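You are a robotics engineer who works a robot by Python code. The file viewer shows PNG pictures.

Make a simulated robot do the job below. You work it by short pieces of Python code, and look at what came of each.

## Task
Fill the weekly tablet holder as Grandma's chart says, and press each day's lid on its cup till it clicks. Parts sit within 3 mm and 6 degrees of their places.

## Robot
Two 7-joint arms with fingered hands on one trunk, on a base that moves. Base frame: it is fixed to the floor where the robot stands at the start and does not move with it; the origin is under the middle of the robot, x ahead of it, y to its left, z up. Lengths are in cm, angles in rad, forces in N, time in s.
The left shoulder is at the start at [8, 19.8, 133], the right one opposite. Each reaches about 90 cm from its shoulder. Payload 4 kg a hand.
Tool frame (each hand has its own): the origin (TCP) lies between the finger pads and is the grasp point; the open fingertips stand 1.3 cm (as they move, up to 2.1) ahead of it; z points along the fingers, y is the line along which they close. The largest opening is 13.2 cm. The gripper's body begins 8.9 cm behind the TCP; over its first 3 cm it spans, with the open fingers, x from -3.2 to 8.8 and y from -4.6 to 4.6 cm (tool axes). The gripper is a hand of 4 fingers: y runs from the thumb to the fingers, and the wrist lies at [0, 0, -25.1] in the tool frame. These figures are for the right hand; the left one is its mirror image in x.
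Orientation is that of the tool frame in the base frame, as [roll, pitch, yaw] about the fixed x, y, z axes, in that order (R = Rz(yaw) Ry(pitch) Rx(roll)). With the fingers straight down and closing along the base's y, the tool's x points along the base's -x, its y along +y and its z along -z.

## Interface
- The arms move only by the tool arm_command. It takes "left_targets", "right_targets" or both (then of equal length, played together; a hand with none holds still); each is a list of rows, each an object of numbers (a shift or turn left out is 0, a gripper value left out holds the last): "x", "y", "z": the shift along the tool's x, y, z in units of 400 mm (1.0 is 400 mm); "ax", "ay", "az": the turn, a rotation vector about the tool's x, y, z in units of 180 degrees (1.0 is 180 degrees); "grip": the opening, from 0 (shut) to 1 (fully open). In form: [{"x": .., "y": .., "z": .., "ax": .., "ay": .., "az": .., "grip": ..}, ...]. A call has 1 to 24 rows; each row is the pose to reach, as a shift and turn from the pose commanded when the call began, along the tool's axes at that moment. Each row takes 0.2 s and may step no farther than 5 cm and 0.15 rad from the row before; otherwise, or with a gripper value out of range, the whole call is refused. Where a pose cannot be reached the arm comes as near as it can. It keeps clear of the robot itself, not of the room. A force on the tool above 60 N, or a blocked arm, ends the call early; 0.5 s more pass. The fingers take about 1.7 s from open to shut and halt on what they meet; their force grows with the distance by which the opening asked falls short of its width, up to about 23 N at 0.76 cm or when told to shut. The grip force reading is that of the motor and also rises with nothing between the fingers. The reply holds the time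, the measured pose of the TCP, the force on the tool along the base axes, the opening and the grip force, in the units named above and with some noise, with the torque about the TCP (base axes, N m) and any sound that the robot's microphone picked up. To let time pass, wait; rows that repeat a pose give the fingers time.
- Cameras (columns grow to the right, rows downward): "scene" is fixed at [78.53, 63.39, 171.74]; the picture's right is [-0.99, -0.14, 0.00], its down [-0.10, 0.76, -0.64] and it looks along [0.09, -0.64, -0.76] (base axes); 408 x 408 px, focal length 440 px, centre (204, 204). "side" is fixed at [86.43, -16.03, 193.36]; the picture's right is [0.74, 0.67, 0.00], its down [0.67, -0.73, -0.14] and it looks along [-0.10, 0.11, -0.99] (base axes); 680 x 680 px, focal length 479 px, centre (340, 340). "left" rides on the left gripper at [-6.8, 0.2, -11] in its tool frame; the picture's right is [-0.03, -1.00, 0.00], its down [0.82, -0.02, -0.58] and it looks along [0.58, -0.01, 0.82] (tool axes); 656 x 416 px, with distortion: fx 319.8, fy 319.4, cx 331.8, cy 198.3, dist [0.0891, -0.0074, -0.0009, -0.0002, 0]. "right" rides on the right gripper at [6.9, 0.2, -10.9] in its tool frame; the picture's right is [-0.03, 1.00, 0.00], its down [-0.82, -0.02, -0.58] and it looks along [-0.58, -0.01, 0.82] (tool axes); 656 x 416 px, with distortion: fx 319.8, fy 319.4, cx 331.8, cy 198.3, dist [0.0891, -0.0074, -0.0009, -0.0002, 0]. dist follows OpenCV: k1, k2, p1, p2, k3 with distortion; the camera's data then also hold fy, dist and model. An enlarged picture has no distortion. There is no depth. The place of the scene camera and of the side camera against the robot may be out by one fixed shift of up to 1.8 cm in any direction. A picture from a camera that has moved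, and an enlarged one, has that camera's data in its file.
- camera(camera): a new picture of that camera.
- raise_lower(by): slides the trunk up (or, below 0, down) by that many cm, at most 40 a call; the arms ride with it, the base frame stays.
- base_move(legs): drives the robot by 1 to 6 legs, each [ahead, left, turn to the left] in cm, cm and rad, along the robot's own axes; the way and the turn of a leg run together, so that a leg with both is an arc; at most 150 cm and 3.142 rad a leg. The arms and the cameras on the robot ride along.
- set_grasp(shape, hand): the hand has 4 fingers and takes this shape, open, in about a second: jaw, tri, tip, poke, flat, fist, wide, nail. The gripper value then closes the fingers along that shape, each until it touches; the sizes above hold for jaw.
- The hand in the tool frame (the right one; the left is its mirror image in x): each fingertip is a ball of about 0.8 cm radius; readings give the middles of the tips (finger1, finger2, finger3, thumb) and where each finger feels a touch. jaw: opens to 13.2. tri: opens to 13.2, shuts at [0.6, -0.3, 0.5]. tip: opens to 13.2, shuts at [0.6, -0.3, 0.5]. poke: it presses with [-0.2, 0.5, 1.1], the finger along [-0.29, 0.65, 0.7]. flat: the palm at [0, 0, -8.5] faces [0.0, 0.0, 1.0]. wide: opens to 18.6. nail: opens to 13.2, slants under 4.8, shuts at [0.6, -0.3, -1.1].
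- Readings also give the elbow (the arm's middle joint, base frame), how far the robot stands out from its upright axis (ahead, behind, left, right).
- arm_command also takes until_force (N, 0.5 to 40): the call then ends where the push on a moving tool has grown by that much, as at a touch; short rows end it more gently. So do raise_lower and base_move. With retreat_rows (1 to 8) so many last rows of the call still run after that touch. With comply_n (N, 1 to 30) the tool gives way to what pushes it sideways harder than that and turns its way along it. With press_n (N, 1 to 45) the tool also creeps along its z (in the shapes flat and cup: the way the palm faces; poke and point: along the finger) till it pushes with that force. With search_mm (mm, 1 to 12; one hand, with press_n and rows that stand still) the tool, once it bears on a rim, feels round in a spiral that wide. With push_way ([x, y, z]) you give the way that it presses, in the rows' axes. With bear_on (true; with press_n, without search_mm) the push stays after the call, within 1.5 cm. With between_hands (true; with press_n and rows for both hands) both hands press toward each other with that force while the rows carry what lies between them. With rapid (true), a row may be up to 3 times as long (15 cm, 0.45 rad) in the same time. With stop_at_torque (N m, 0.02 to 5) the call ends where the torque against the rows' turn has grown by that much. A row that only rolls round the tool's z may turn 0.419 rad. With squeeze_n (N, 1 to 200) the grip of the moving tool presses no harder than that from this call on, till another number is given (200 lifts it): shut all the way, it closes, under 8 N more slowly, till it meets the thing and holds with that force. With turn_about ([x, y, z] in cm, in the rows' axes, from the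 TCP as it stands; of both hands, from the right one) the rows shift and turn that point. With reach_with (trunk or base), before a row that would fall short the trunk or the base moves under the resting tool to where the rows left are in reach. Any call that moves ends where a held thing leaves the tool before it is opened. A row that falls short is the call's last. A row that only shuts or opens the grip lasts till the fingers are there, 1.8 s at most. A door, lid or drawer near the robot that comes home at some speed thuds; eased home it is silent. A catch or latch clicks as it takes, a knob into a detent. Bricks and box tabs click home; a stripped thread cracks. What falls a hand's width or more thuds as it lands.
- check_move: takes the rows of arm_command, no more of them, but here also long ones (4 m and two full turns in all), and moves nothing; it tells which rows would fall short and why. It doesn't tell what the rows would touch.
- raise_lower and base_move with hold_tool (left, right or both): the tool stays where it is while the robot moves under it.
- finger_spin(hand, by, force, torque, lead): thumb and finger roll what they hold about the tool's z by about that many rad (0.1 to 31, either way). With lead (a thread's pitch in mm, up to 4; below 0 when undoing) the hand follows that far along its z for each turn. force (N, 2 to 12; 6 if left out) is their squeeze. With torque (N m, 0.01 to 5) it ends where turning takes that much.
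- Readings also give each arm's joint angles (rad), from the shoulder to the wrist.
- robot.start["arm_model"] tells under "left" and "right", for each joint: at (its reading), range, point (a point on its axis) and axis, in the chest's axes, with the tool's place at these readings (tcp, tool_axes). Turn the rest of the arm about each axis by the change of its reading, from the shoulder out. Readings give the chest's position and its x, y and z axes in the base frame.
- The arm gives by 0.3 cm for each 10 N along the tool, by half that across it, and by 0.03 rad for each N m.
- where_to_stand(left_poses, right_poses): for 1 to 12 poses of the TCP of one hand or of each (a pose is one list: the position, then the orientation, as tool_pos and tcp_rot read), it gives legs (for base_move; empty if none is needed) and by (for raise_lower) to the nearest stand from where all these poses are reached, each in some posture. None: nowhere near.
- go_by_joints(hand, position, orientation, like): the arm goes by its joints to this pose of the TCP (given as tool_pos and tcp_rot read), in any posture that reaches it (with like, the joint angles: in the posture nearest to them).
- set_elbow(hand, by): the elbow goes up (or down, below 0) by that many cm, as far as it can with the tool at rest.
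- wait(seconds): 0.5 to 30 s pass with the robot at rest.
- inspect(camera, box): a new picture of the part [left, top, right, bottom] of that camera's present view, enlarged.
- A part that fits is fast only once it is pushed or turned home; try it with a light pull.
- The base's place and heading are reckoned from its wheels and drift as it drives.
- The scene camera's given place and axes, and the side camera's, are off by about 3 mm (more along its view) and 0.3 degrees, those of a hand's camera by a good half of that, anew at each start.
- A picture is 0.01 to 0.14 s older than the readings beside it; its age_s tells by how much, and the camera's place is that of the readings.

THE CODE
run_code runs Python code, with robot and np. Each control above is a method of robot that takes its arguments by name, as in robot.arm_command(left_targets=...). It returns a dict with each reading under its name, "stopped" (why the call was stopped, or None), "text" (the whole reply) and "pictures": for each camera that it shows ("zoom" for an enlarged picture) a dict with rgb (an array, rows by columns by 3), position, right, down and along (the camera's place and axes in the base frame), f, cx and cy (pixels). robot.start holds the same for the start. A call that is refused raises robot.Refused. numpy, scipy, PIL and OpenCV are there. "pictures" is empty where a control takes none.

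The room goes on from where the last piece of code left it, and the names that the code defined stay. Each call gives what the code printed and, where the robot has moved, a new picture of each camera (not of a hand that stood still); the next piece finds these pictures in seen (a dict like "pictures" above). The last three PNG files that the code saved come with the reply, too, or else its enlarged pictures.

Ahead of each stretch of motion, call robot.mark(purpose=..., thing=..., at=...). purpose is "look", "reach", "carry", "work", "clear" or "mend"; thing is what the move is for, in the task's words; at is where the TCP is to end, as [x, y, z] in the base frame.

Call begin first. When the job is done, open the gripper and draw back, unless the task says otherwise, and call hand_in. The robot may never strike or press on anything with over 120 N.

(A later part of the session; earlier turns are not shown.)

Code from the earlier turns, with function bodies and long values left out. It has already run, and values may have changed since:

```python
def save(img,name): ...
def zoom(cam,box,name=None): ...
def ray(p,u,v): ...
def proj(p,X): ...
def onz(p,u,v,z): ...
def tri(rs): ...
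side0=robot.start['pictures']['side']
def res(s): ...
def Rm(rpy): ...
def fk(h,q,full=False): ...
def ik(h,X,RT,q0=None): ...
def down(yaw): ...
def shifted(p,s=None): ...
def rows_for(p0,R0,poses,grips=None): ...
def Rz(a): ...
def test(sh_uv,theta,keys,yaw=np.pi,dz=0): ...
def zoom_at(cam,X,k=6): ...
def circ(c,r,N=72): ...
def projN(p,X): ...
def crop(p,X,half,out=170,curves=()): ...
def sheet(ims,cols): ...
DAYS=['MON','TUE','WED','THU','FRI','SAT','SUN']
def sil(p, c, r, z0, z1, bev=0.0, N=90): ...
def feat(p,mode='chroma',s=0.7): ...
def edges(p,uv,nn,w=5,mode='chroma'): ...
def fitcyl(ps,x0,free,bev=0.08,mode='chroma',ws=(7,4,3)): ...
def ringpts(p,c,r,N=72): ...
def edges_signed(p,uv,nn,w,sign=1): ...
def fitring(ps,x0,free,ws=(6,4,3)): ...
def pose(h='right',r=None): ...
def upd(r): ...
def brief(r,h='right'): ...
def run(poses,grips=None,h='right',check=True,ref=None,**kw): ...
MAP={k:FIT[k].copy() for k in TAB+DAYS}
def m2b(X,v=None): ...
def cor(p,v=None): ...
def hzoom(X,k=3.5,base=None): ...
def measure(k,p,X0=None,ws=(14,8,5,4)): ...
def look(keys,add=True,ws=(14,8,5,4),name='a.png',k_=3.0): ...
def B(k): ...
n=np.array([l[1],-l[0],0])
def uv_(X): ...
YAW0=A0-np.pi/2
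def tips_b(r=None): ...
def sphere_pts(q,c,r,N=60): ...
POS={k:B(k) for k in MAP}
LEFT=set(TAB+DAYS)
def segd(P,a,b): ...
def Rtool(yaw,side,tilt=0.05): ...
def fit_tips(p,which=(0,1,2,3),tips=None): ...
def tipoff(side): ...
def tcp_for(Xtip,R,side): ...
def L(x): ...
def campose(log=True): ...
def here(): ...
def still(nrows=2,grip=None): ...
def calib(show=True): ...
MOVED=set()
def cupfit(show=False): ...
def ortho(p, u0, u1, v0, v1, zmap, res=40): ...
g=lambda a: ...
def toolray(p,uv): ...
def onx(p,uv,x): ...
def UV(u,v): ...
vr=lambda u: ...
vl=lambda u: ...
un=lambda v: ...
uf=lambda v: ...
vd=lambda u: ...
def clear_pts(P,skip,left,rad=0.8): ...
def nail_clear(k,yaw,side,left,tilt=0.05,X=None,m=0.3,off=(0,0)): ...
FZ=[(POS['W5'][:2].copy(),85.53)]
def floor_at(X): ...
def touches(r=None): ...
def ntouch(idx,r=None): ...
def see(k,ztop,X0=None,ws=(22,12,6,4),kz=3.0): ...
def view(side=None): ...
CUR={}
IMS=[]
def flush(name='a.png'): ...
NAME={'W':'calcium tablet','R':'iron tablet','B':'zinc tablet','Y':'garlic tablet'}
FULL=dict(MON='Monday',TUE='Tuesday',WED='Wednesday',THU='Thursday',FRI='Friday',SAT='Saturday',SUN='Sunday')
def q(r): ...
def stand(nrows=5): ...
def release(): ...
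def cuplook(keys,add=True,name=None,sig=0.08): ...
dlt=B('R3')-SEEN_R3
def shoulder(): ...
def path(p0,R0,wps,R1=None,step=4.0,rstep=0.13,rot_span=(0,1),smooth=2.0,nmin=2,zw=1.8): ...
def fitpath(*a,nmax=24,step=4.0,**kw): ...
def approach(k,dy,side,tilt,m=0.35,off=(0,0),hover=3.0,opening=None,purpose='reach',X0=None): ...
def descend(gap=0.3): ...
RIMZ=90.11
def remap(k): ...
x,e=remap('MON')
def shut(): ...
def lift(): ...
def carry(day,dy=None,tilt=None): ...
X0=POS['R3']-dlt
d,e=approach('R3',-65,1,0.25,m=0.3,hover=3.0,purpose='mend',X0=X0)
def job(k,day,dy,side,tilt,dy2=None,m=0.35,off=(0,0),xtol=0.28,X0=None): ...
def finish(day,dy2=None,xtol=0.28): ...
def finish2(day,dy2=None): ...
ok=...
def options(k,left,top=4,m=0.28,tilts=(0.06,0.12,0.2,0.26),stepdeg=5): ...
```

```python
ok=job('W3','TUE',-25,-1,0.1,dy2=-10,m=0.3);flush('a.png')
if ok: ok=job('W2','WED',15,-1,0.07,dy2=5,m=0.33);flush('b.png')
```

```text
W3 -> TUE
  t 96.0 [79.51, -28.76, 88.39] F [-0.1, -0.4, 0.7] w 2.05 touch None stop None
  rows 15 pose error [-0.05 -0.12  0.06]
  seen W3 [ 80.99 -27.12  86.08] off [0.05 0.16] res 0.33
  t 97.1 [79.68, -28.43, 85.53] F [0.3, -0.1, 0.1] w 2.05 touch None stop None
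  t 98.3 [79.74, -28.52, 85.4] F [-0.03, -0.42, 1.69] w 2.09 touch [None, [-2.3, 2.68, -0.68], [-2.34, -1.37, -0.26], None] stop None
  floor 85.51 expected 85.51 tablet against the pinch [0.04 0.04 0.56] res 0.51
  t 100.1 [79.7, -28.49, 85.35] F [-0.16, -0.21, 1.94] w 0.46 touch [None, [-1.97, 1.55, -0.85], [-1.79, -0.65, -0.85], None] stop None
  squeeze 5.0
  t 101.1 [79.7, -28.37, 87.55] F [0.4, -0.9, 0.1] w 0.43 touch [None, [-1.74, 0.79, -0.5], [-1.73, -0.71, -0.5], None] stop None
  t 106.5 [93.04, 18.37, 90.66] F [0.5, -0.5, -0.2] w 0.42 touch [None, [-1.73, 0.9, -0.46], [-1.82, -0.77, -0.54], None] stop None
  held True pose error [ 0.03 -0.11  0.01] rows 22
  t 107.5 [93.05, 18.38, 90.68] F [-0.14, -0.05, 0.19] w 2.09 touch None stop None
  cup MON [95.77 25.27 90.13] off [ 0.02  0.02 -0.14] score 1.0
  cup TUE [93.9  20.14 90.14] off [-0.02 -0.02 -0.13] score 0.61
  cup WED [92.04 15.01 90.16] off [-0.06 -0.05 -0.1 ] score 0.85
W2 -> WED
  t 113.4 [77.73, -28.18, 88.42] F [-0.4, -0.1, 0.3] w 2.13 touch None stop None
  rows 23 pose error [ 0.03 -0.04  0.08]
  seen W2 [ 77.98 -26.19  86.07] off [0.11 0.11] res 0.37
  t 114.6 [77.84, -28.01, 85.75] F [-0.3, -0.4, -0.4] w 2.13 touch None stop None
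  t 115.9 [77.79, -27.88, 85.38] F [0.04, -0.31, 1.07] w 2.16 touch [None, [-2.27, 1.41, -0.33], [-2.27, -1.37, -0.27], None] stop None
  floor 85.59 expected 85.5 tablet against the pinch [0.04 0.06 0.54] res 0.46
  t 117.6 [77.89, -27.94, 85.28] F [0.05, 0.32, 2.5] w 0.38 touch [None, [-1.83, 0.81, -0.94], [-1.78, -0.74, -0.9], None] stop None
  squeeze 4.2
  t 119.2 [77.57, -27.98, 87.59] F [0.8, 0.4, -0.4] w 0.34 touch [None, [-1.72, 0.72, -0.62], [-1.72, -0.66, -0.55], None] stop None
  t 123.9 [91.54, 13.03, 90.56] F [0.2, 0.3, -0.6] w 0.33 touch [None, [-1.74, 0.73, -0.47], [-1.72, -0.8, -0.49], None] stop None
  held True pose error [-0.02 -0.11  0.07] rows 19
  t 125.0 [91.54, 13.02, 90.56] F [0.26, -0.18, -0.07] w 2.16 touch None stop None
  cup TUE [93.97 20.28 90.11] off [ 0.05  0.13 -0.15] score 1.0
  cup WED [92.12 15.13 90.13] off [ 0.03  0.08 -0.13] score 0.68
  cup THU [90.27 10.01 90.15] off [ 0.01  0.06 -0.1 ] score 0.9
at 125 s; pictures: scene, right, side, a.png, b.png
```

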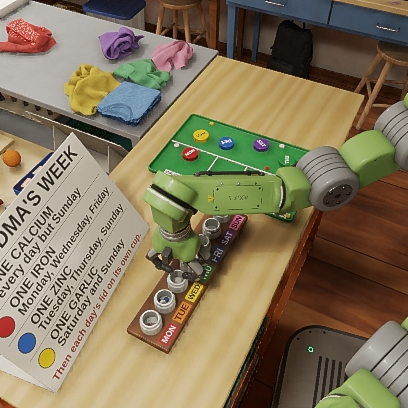

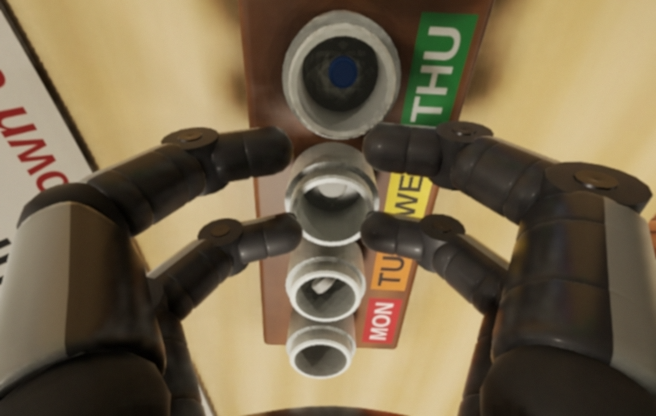

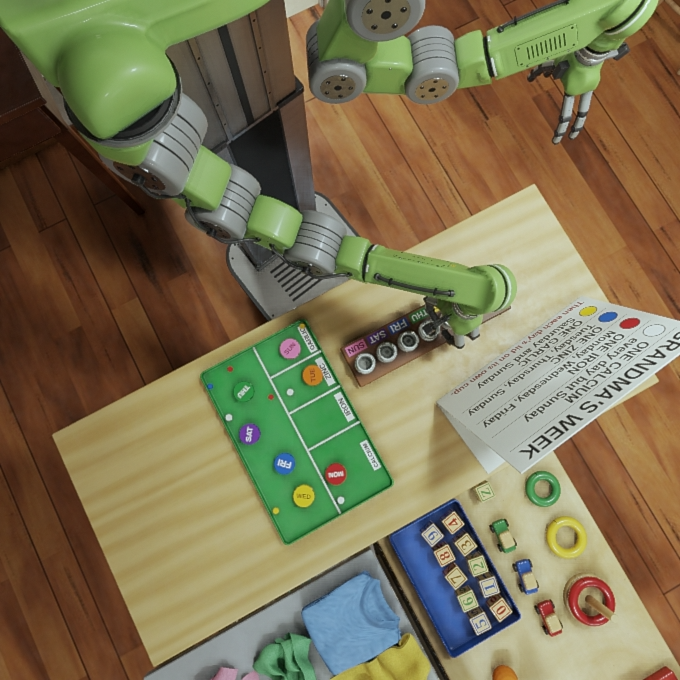

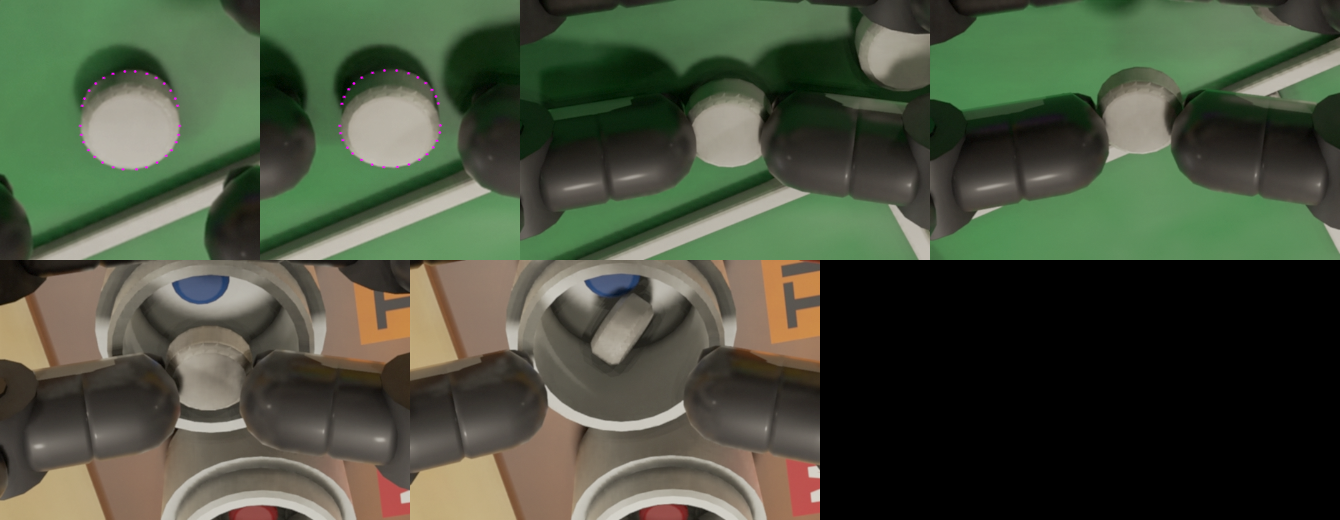

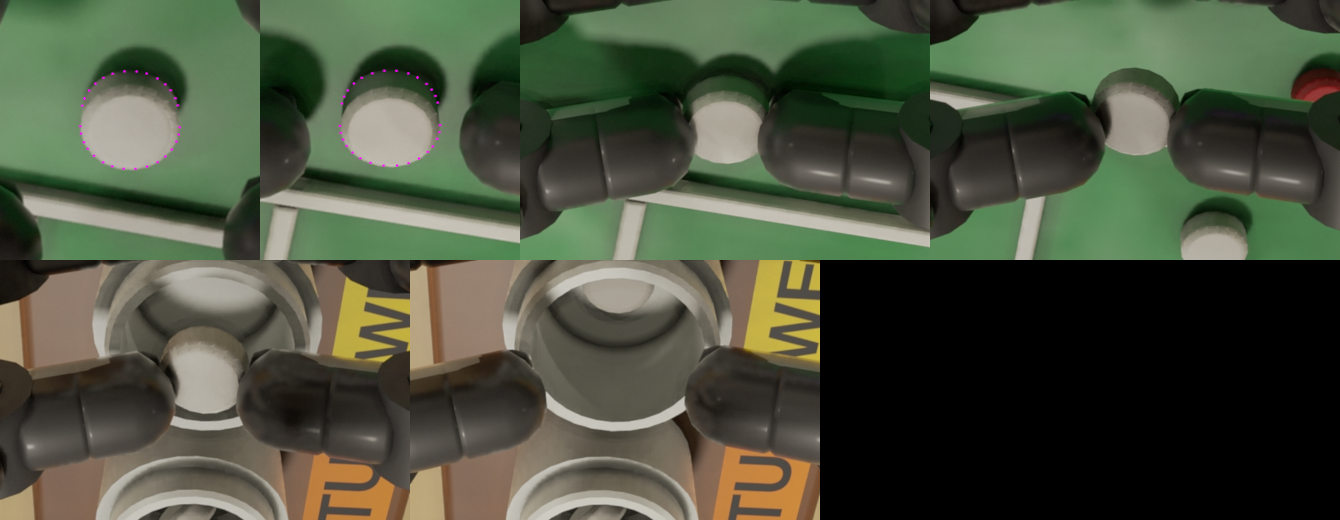

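```python
print(options('W4',LEFT,2),options('R2',LEFT-{'W4'},3))
ok=job('W4','THU',0,-1,0.2,m=0.35);flush('a.png')
if ok: ok=job('R2','WED',0,1,0.08,m=0.35);flush('b.png')
```

```text
[(0.39, 'R2', 0, -1, 0.2), (0.4, 'R2', -5, -1, 0.2)] [(0.51, 'div', 0, 1, 0.06), (0.62, 'div', -5, 1, 0.06), (0.44, 'div', 5, 1, 0.06)]
W4 -> THU
  t 128.9 [75.91, -22.87, 88.65] F [0.4, 0.2, 0.5] w 2.18 touch None stop None
  rows 17 pose error [-0.    0.08  0.11]
  seen W4 [ 76.69 -20.93  86.08] off [0.08 0.13] res 0.42
  t 130.0 [76.04, -22.79, 85.88] F [0.3, 0.2, -0.1] w 2.18 touch None stop None
  t 131.3 [76.05, -22.87, 85.68] F [0.0, 0.03, 1.4] w 2.19 touch [None, [-2.27, 1.27, -0.35], [-2.29, -1.23, -0.39], None] stop None
  floor 85.51 expected 85.51 tablet against the pinch [-0.05  0.02  0.59] res 0.52
  t 133.1 [76.07, -22.89, 85.63] F [-0.34, -0.13, 2.33] w 0.4 touch [None, [-1.87, 0.79, -0.86], [-1.92, -0.75, -0.89], None] stop None
  squeeze 4.7
  t 135.1 [75.95, -22.88, 87.94] F [-0.9, -0.3, 0.4] w 0.42 touch [None, [-1.95, 0.77, -0.47], [-1.86, -0.77, -0.48], None] stop None
  t 138.8 [89.54, 8.37, 91.0] F [0.6, 0.4, -0.3] w 0.36 touch [None, [-1.85, 0.83, -0.48], [-1.77, -0.68, -0.51], None] stop None
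  held True pose error [-0.17  0.09  0.05] rows 16
  t 139.9 [89.52, 8.37, 91.0] F [-0.01, -0.1, 0.1] w 2.12 touch None stop None
  cup WED [91.97 15.03 90.13] off [-0.12 -0.04 -0.13] score 0.99
  cup THU [90.12  9.89 90.16] off [-0.15 -0.09 -0.09] score 0.54
  cup FRI [88.26  4.77 90.21] off [-0.17 -0.11 -0.04] score 0.81
R2 -> WED
  t 144.2 [75.05, -23.2, 88.12] F [0.5, -0.3, -0.5] w 1.85 touch None stop None
  rows 17 pose error [ 0.21 -0.09 -0.15]
  seen R2 [ 74.31 -24.68  85.98] off [0.13 0.13] res 0.42
  t 145.5 [74.93, -22.88, 85.58] F [-1.5, 0.0, 1.2] w 1.85 touch None stop None
  t 146.7 [74.94, -23.08, 85.28] F [0.3, -0.11, 1.73] w 1.88 touch [[2.32, 1.2, -0.37], None, None, [2.28, -1.2, -0.38]] stop None
  floor 85.44 expected 85.52 tablet against the pinch [0.08 0.04 0.59] res 0.44
  t 147.6 [74.89, -23.06, 85.27] F [-0.15, -0.3, 2.91] w 0.61 touch [[1.98, 0.86, -0.56], None, None, [2.14, -0.67, -0.45]] stop None
  t 148.3 [74.93, -23.07, 85.24] F [-0.07, -0.07, 2.42] w 0.36 touch [[1.88, 0.53, -0.79], None, None, [1.92, -0.59, -0.8]] stop None
  squeeze 5.4
  t 149.3 [74.98, -22.89, 87.65] F [-0.4, 0.1, -0.3] w 0.27 touch [[1.67, 0.54, -0.52], None, None, [1.78, -0.61, -0.55]] stop None
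  t 154.2 [92.51, 16.66, 90.36] F [0.3, -0.3, -0.2] w 0.26 touch [[1.7, 0.6, -0.45], None, None, [1.75, -0.58, -0.42]] stop None
  held True pose error [-0.2  -0.03 -0.26] rows 19
  t 155.5 [92.5, 16.66, 90.36] F [0.09, 0.16, -0.25] w 1.79 touch None stop None
  cup TUE [93.87 20.21 90.02] off [-0.04  0.04 -0.24] score 0.65
  cup WED [92.01 15.07 90.04] off [-0.05  0.01 -0.22] score 0.5
at 155 s; pictures: scene, right, side, a.png, b.png
```

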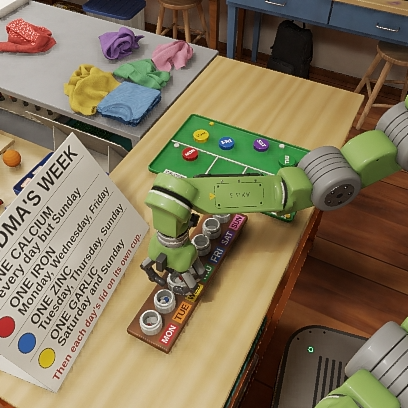

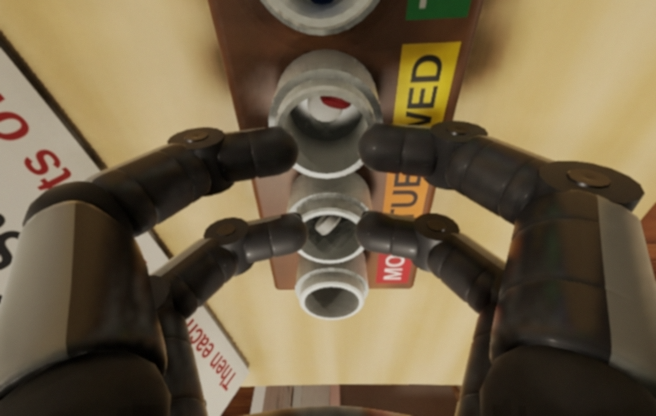

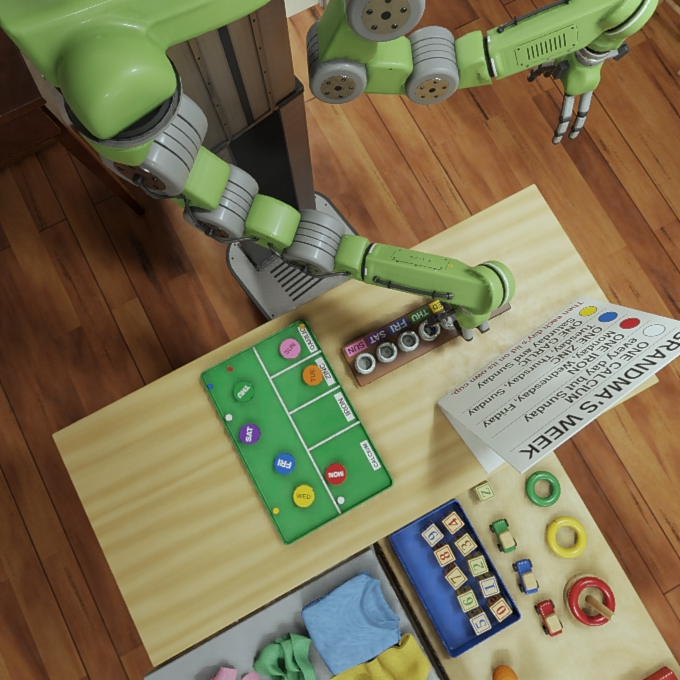

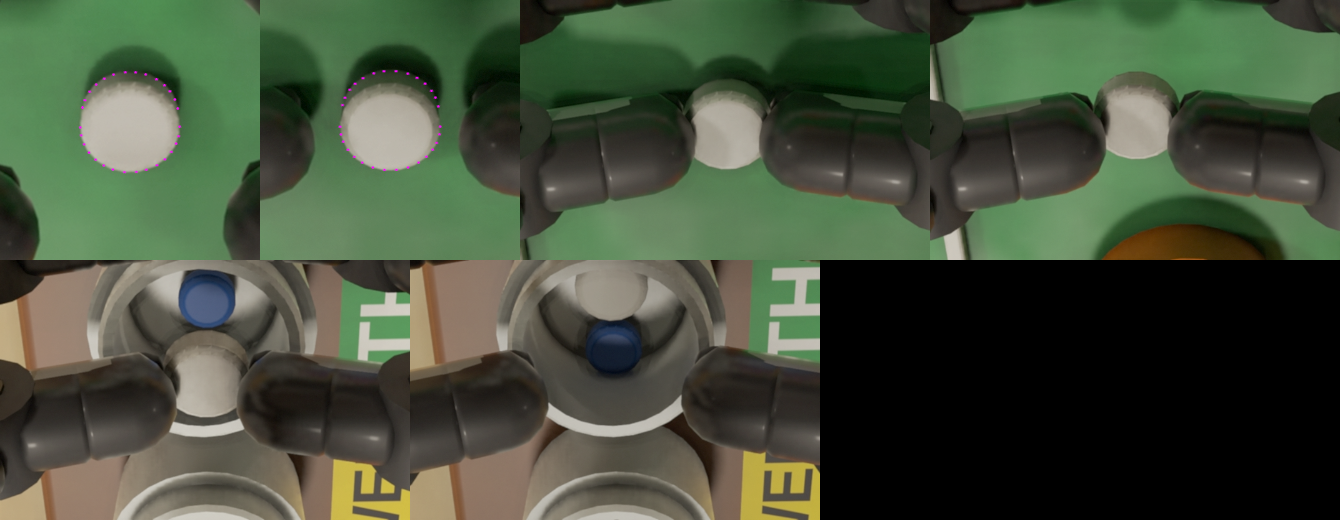

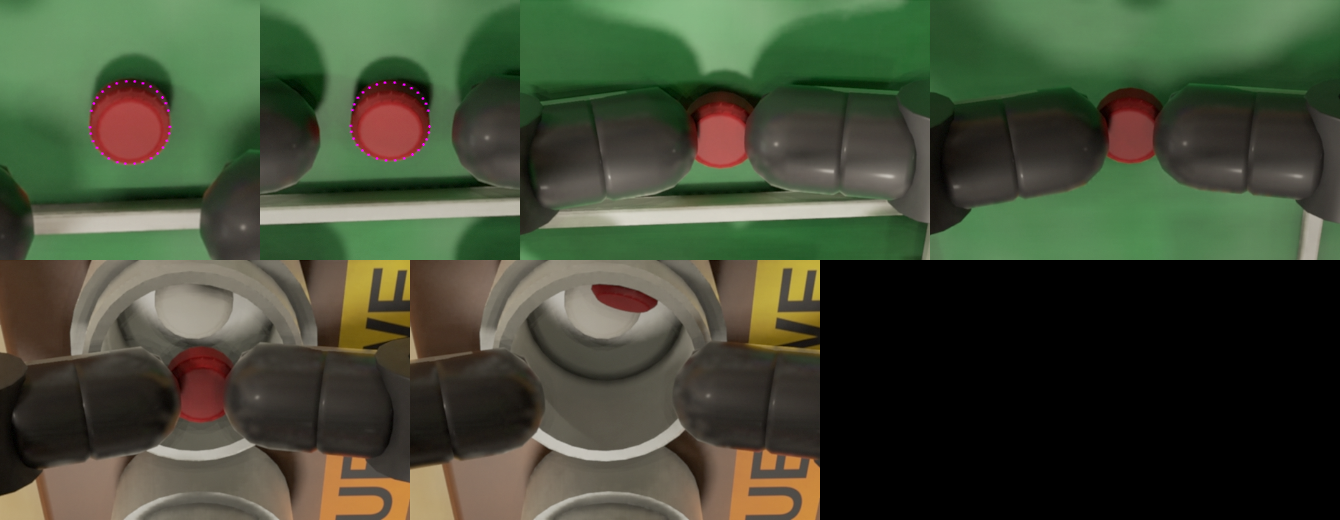

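```python
ok=job('W1','FRI',-3,-1,0.06,m=0.3);flush('a.png')
if ok: ok=job('Y2','SAT',1,-1,0.06,m=0.35,X0=POS['Y2']-n*0.15);flush('b.png')
```

```text
W1 -> FRI
  t 161.1 [69.56, -36.05, 88.5] F [0.3, 0.1, 0.6] w 2.08 touch None stop None
  rows 23 pose error [0.03 0.05 0.17]
  seen W1 [ 70.64 -34.3   86.08] off [0.23 0.14] res 0.33
  t 162.1 [69.85, -36.01, 85.78] F [0.6, -0.8, -0.7] w 2.08 touch None stop None
  t 163.3 [69.92, -35.96, 85.37] F [0.12, 0.09, 1.01] w 2.11 touch [None, [-2.28, 1.32, -0.32], [-2.32, -1.29, -0.28], None] stop None
  floor 85.58 expected 85.51 tablet against the pinch [-0.03  0.03  0.53] res 0.61
  t 165.1 [69.83, -36.11, 85.14] F [-0.03, 0.22, 2.11] w 0.42 touch [None, [-1.92, 0.96, -0.91], [-1.91, -0.8, -0.95], None] stop None
  squeeze 5.2
  t 166.5 [69.84, -36.09, 87.57] F [-0.1, 0.0, -0.9] w 0.42 touch [None, [-1.92, 0.85, -0.82], [-1.87, -0.76, -0.91], None] stop None
  t 170.8 [87.47, 3.04, 90.66] F [0.0, 0.6, -0.6] w 0.03 touch None stop None
  held False pose error [-0.14 -0.07  0.06] rows 17
STOP at cup
at 171 s; pictures: scene, right, side, a.png
```

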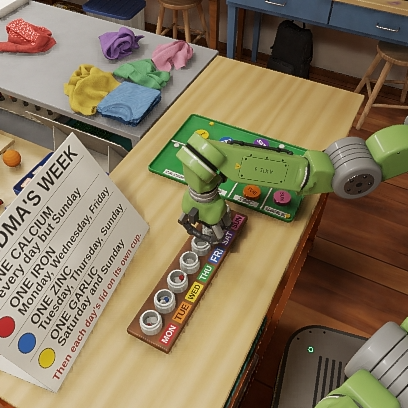

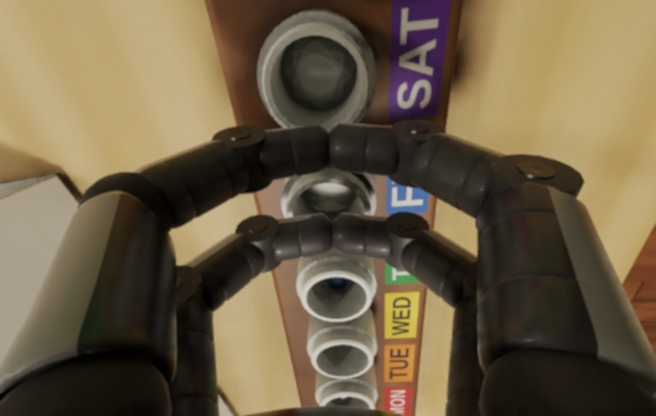

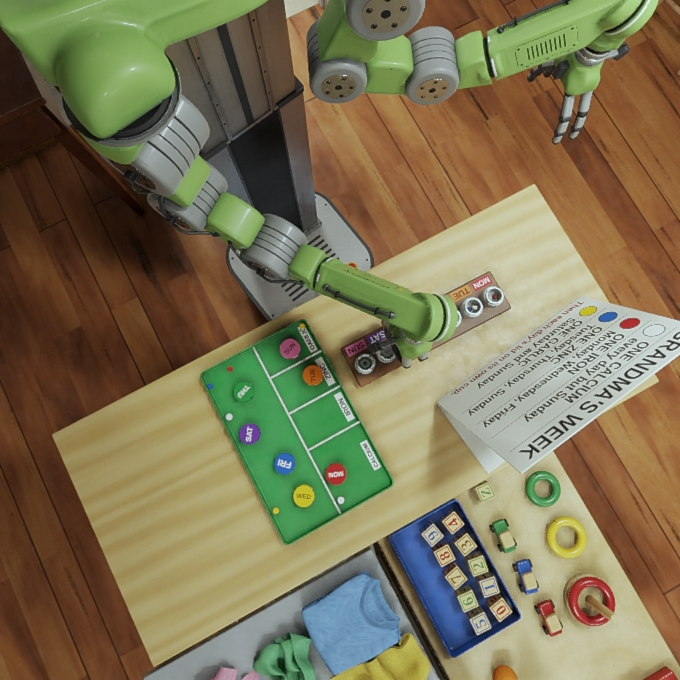

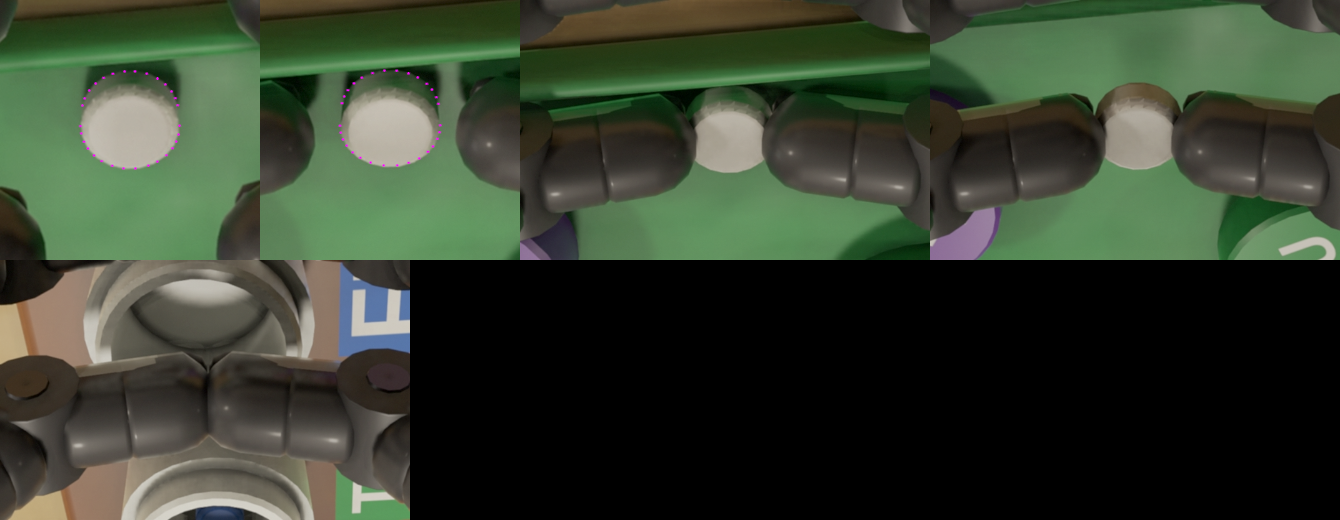

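```python
x,e=remap('W1');print(x)
p=zoom_at('side',MAP['W1'][:3]);IMS.append(crop(p,x[:3],110,260,[circ(x[:3],.77)]))
p=zoom_at('scene',MAP['W1'][:3]);IMS.append(crop(p,x[:3],110,260,[circ(x[:3],.77)]))
flush('a.png');zoom('side',[185,315,415,550],'b')
```

```text
remap W1 [0.01 0.18] 0.09
[ 69.17 -33.82  85.07   0.77   0.57]
at 171 s; pictures: a.png, b.png
```

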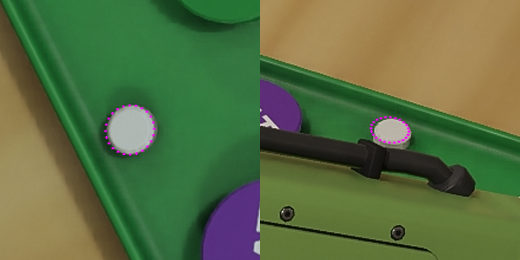

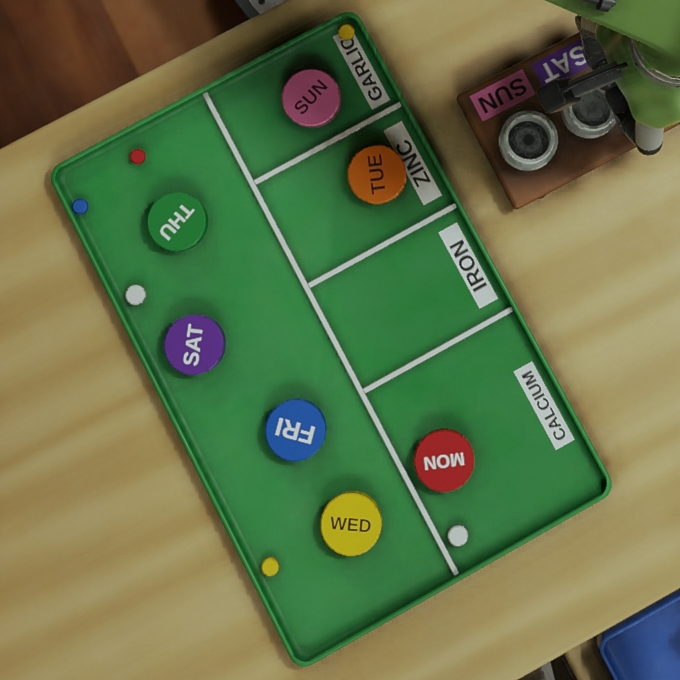

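```python
MAP['W1']=x;POS['W1']=B('W1')
def shut(rise=None):
    k=CUR['k'];side=CUR['side'];idx=(0,3) if side>0 else (1,2)
    if rise is None: rise=MAP[k][4]*0.5-0.5*CUR['tilt']+0.12
    p0,R0_=pose();d=R0_.T@np.array([0,0,rise])/40
    rows=[dict(x=float(d[0]),y=float(d[1]),z=float(d[2]),grip=0.) for _ in range(3)]
    r=upd(robot.arm_command(right_targets=rows,squeeze_n=5));q(r)
    for i in range(3):
        if r['right_finger_force']>4: break
        r=upd(robot.arm_command(right_targets=still(2,0)));q(r)
    print('  squeeze',r['right_finger_force'],'rose',round(pose()[0][2]-p0[2],2),r['right_fingertips']);IMS.append(view())
    return ntouch(idx)==2 and r['right_finger_force']>4 and all(touches()[i][2]>-0.72 for i in idx)
def lift():
    k=CUR['k'];p0,R0_=here();R=CUR['R'];idx=(0,3) if CUR['side']>0 else (1,2)
    robot.mark(purpose='carry',thing=NAME[k[0]],at=L(p0+[0,0,2.2]))
    r=run([(p0+[0,0,z],R) for z in (0.6,1.4,2.2)],ref=(p0,R0_));q(r);IMS.append(view())
    return ntouch(idx)==2 and not r['stopped'] and all(touches()[i][2]>-0.72 for i in idx)
d,e=approach('W1',-3,-1,0.06,m=0.3,purpose='mend',X0=POS['W1']+[0.2,0.12,0])
if d<0.5 and e<1:
    robot.mark(purpose='reach',thing='calcium tablet',at=L(pose()[0]-[0,0,3]))
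    ok=finish('FRI')
flush()
```

```text
t 174.9 [69.97, -35.64, 88.2] F [0.5, -0.6, 0.0] w 1.98 touch None stop None
  rows 16 pose error [ 0.02  0.15 -0.07]
  seen W1 [ 70.57 -34.14  86.1 ] off [-0.05  0.  ] res 0.24
  t 176.0 [69.8, -35.93, 85.53] F [-0.3, -0.7, -0.4] w 1.98 touch None stop None
  t 177.2 [69.9, -35.87, 85.25] F [0.21, -0.32, 1.44] w 1.99 touch [None, [-2.28, 1.44, -0.42], [-2.31, -1.36, -0.32], None] stop None
  floor 85.58 expected 85.53 tablet against the pinch [-0.06  0.08  0.53] res 0.55
  t 178.3 [69.79, -35.85, 85.53] F [0.09, 0.2, 0.65] w 0.36 touch None stop None
  t 178.8 [69.79, -35.85, 85.55] F [0.12, 0.48, 0.14] w 0.26 touch [None, [-1.91, 0.81, -0.36], [-1.9, -0.68, -0.38], None] stop None
  squeeze 5.2 rose 0.3 [[1.79, 0.46, -1.0], [-1.85, 1.32, -1.12], [-1.82, -1.2, -1.06], [1.74, -0.66, -1.05]]
  t 179.8 [69.67, -35.74, 87.8] F [-0.8, -0.2, 0.2] w 0.25 touch [None, [-1.94, 0.81, -0.45], [-1.9, -0.64, -0.32], None] stop None
  t 184.2 [87.93, 2.95, 90.58] F [0.5, -0.3, 0.3] w 0.22 touch [None, [-1.91, 0.86, -0.38], [-1.84, -0.71, -0.48], None] stop None
  held True pose error [ 0.23 -0.2  -0.03] rows 16
  t 185.3 [87.89, 3.07, 90.53] F [0.39, 0.0, -0.02] w 2.09 touch None stop None
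  cup THU [90.23 10.   90.09] off [ 0.02  0.06 -0.17] score 1.0
  cup FRI [88.37  4.86 90.11] off [ 0.01  0.03 -0.14] score 0.72
  cup SAT [86.51 -0.27 90.14] off [ 0.    0.01 -0.11] score 0.72
at 185 s; pictures: scene, right, side, a.png
```

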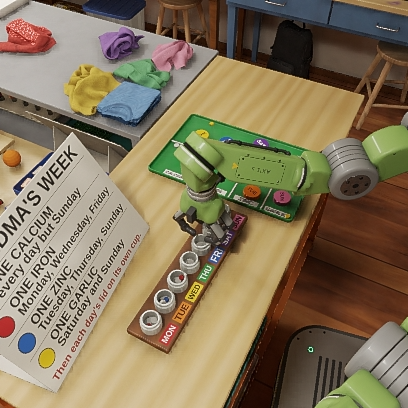

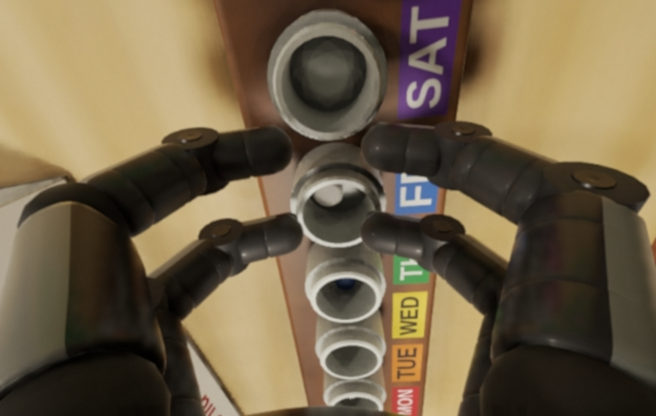

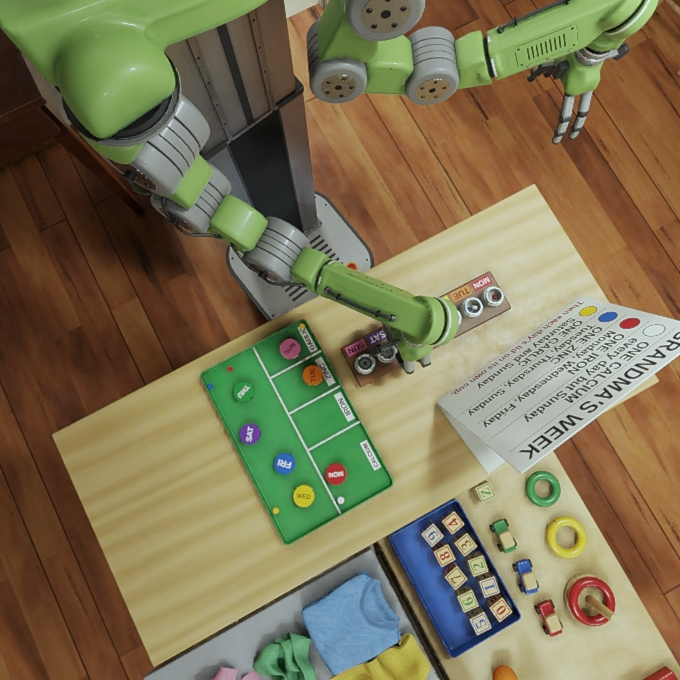

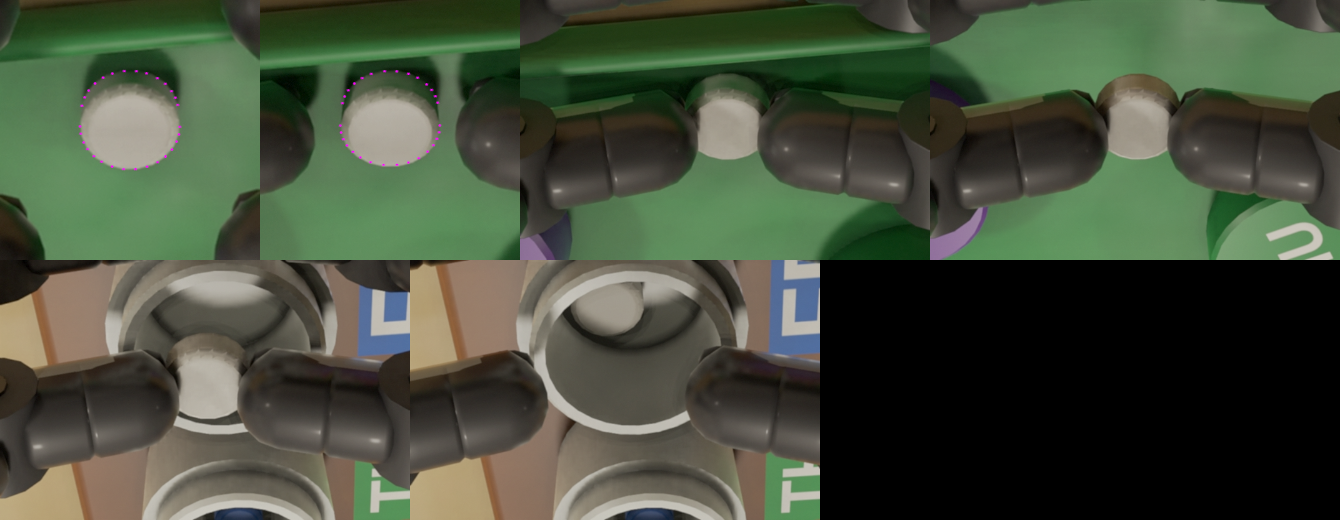

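```python
def shut(rise=None):
    k=CUR['k'];side=CUR['side'];idx=(0,3) if side>0 else (1,2)
    if rise is None: rise=MAP[k][4]*0.5-0.5*CUR['tilt']+0.08
    p0,R0_=pose();d=R0_.T@np.array([0,0,rise])/40
    rows=[dict(x=float(d[0]),y=float(d[1]),z=float(d[2]),grip=0.) for _ in range(6)]
    r=upd(robot.arm_command(right_targets=rows,squeeze_n=5));q(r)
    for i in range(3):
        if r['right_finger_force']>4: break
        r=upd(robot.arm_command(right_targets=still(2,0)));q(r)
    print('  squeeze',r['right_finger_force'],'rose',round(pose()[0][2]-p0[2],2),r['right_fingertips']);IMS.append(view())
    return ntouch(idx)==2 and r['right_finger_force']>4 and all(touches()[i][2]>-0.72 for i in idx)
ok=job('Y2','SAT',1,-1,0.06,m=0.35,X0=POS['Y2']+[-0.1,0.15,0]);flush('b.png')
```

```text
Y2 -> SAT
  t 190.8 [91.32, -43.53, 88.35] F [-0.7, -0.9, 0.1] w 2.11 touch None stop None
  rows 23 pose error [-0.07  0.03  0.1 ]
  seen Y2 [ 91.86 -41.56  86.06] off [-0.06  0.16] res 0.41
  t 192.0 [91.41, -43.41, 85.65] F [-0.5, -0.9, -0.2] w 2.11 touch None stop None
  t 193.5 [91.33, -43.33, 85.27] F [0.52, 0.49, 1.46] w 2.08 touch [None, [-2.38, 1.36, -0.39], [-2.29, -1.29, -0.4], None] stop None
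  floor 85.55 expected 85.54 tablet against the pinch [-0.07  0.06  0.55] res 0.59
  t 195.1 [91.4, -43.38, 85.58] F [0.03, 0.14, 0.44] w 0.3 touch [None, [-1.92, 0.59, -0.47], [-1.85, -0.72, -0.49], None] stop None
  squeeze 5.0 rose 0.31 [[1.91, 0.31, -1.12], [-1.82, 1.22, -1.16], [-1.76, -1.16, -1.09], [1.83, -0.8, -1.15]]
  t 196.1 [91.49, -43.32, 87.67] F [-0.4, 0.1, -1.1] w 0.17 touch [None, [-1.85, 0.65, -0.43], [-1.91, -0.63, -0.38], None] stop None
  t 201.4 [86.05, -2.08, 90.69] F [0.2, 0.5, -0.1] w 0.17 touch [None, [-1.85, 0.61, -0.46], [-1.9, -0.72, -0.43], None] stop None
  held True pose error [ 0.14 -0.06  0.06] rows 22
  t 202.5 [86.06, -2.07, 90.7] F [-0.34, -0.01, 0.02] w 1.97 touch None stop None
  cup FRI [88.4   4.93 90.01] off [ 0.04  0.09 -0.24] score 1.0
  cup SAT [86.55 -0.2  90.02] off [ 0.04  0.06 -0.23] score 0.74
  cup SUN [84.7  -5.34 90.05] off [ 0.04  0.03 -0.2 ] score 0.72
at 202 s; pictures: scene, right, side, b.png
```

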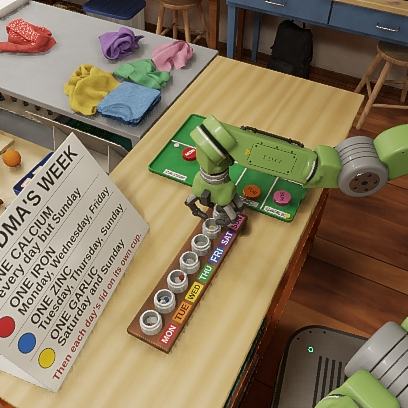

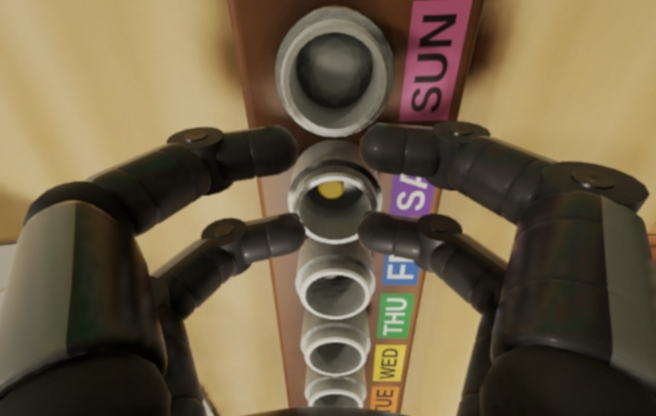

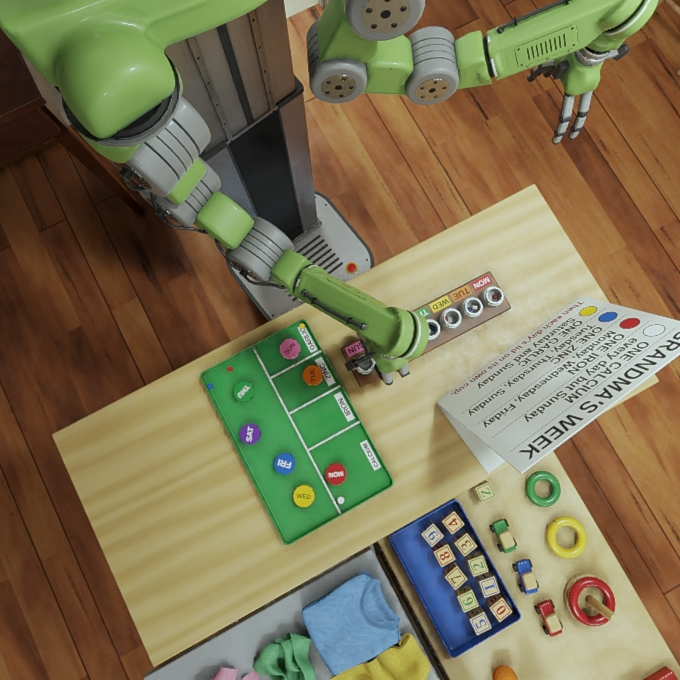

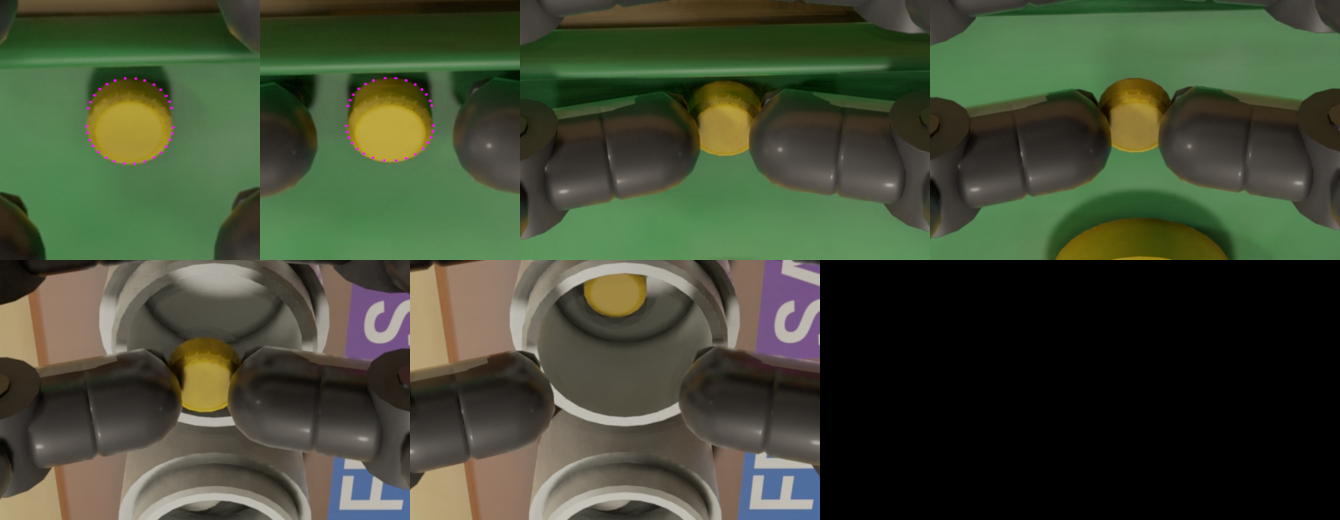

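```python
nf=len(FZ)
d,e=approach('W6',-89,1,0.2,m=0.3,X0=POS['W6']-dlt)
if d<0.5 and e<1:
    ok,rel=descend(0.45);print(ok,rel)
    del FZ[nf:]
    pc,Rc=campose();X,e,im=see('W6',floor_at(CUR['X'])+0.57,CUR['X'],ws=(14,6,4));IMS.append(im)
    print('tablet in tool',Rc.T@(X-[0,0,0.28]-pc),'nail height',(here()[0]+Rc@np.array([1.8,0,-0.31]))[2]-floor_at(X));IMS.append(view())
flush()
```

```text
t 207.5 [102.41, -31.02, 88.39] F [-0.1, 0.5, 0.3] w 2.15 touch None stop None
  rows 20 pose error [-0.11 -0.04 -0.05]
  seen W6 [100.65 -30.33  86.08] off [ 0.   -0.03] res 0.26
  t 208.6 [102.4, -30.94, 86.08] F [-0.1, 0.3, 0.9] w 2.15 touch [None, None, None, [2.27, -1.33, -0.27]] stop None
  t 210.0 [102.43, -30.99, 86.05] F [-0.67, -0.51, 2.55] w 2.15 touch [None, None, None, [2.27, -1.31, -0.43]] stop None
  floor 85.97 expected 85.51 tablet against the pinch [0.02 0.04 0.6 ] res 0.38
True [0.02 0.04 0.6 ]
tablet in tool [ 1.91  0.04 -0.05] nail height 0.5415035361555596
at 210 s; pictures: scene, right, side, a.png
```

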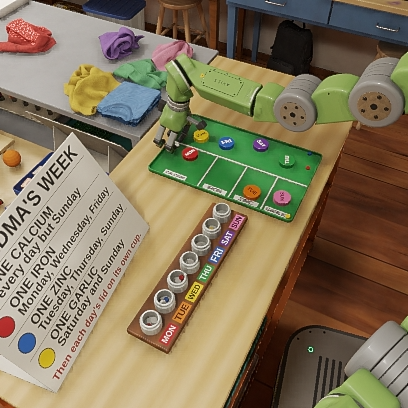

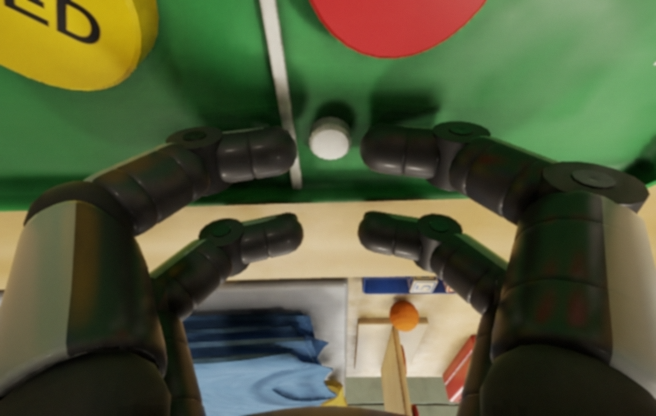

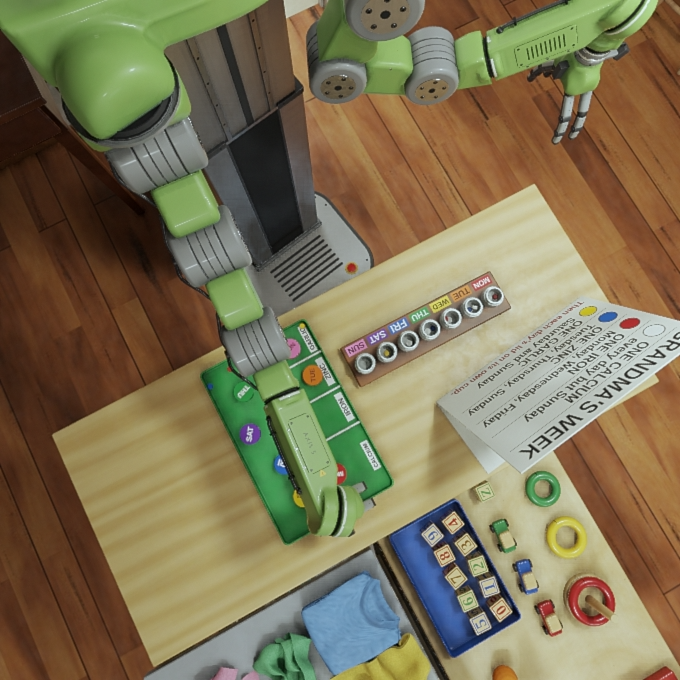

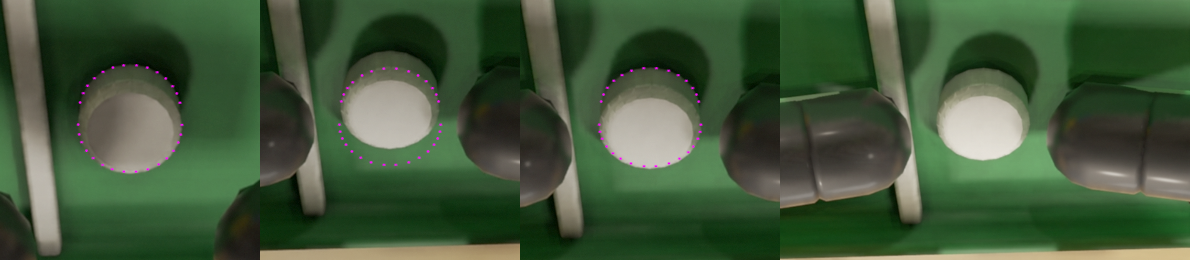

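```python
rows=[dict(x=0.,y=y/40,z=0.) for y in (0.3,0.6,0.9,0.9,0.9)]
r=upd(robot.arm_command(right_targets=rows,press_n=2.5));q(r)
pc,Rc=campose();X,e,im=see('W6',85.55+0.57,CUR['X']+Rc[:,1]*0.3,ws=(20,10,5));IMS.append(im)
print('tablet in tool',Rc.T@(X-[0,0,0.28]-pc),'nail height',(here()[0]+Rc@np.array([1.8,0,-0.31]))[2]-85.55,r['right_fingertips']);IMS.append(view())
flush()
```

```text
t 211.2 [102.67, -30.14, 85.96] F [-0.52, -0.07, 2.74] w 2.14 touch [None, None, None, [2.32, -2.0, -0.28]] stop None
tablet in tool [ 1.89 -0.68 -0.05] nail height 0.49447267738075595 [[1.81, 1.73, -1.15], [-1.85, 1.84, -1.07], [-1.79, -1.96, -1.11], [1.8, -1.89, -0.99]]
at 211 s; pictures: scene, right, side, a.png
```

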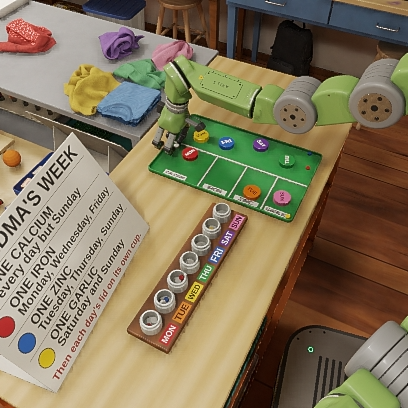

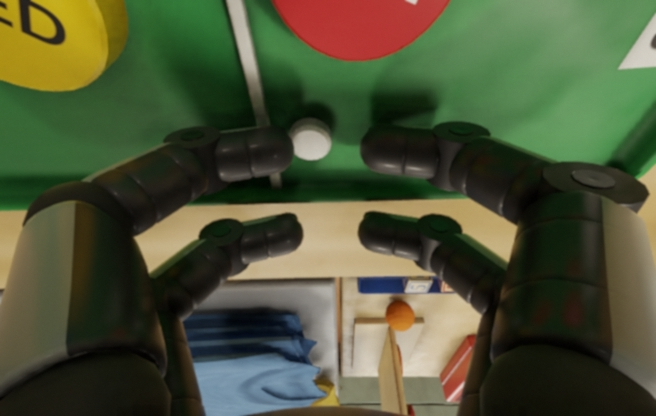

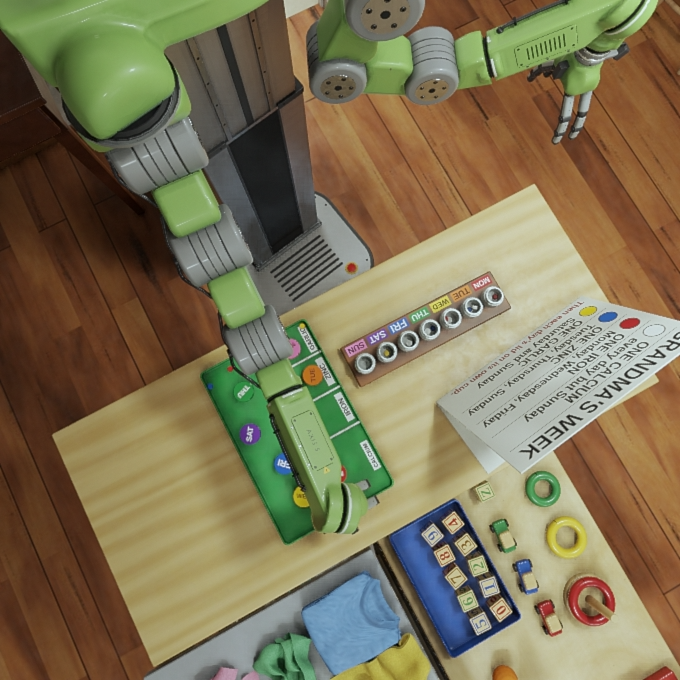

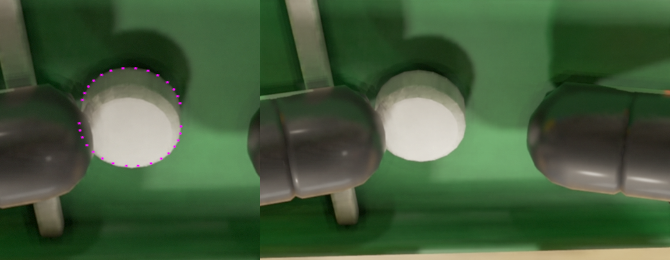

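```python
if shut(rise=-0.06) and lift():
    if carry('SAT',dy=-50,tilt=0.15): release()
flush()
```

```text
t 213.0 [102.64, -30.08, 85.89] F [-0.08, 0.05, 0.6] w 0.42 touch [[1.45, 0.57, -0.26], None, None, [1.54, -0.91, -0.31]] stop None
  squeeze 5.2 rose -0.07 [[1.86, 1.05, -0.94], [-1.7, 0.61, -1.29], [-1.76, -0.54, -1.28], [1.82, -1.29, -1.06]]
  t 214.1 [102.64, -30.12, 88.05] F [0.4, -0.4, -0.5] w 0.4 touch [[1.52, 0.67, -0.3], None, None, [1.49, -0.89, -0.29]] stop None
  t 218.7 [88.29, 0.14, 90.85] F [-0.3, 0.5, 0.3] w 0.4 touch [[1.44, 0.56, -0.31], None, None, [1.52, -0.94, -0.3]] stop None
  held True pose error [ 0.1  -0.15  0.08] rows 19
  t 220.1 [88.28, 0.14, 90.85] F [-0.34, 0.16, 0.06] w 2.2 touch None stop None
at 220 s; pictures: scene, right, side, a.png
```

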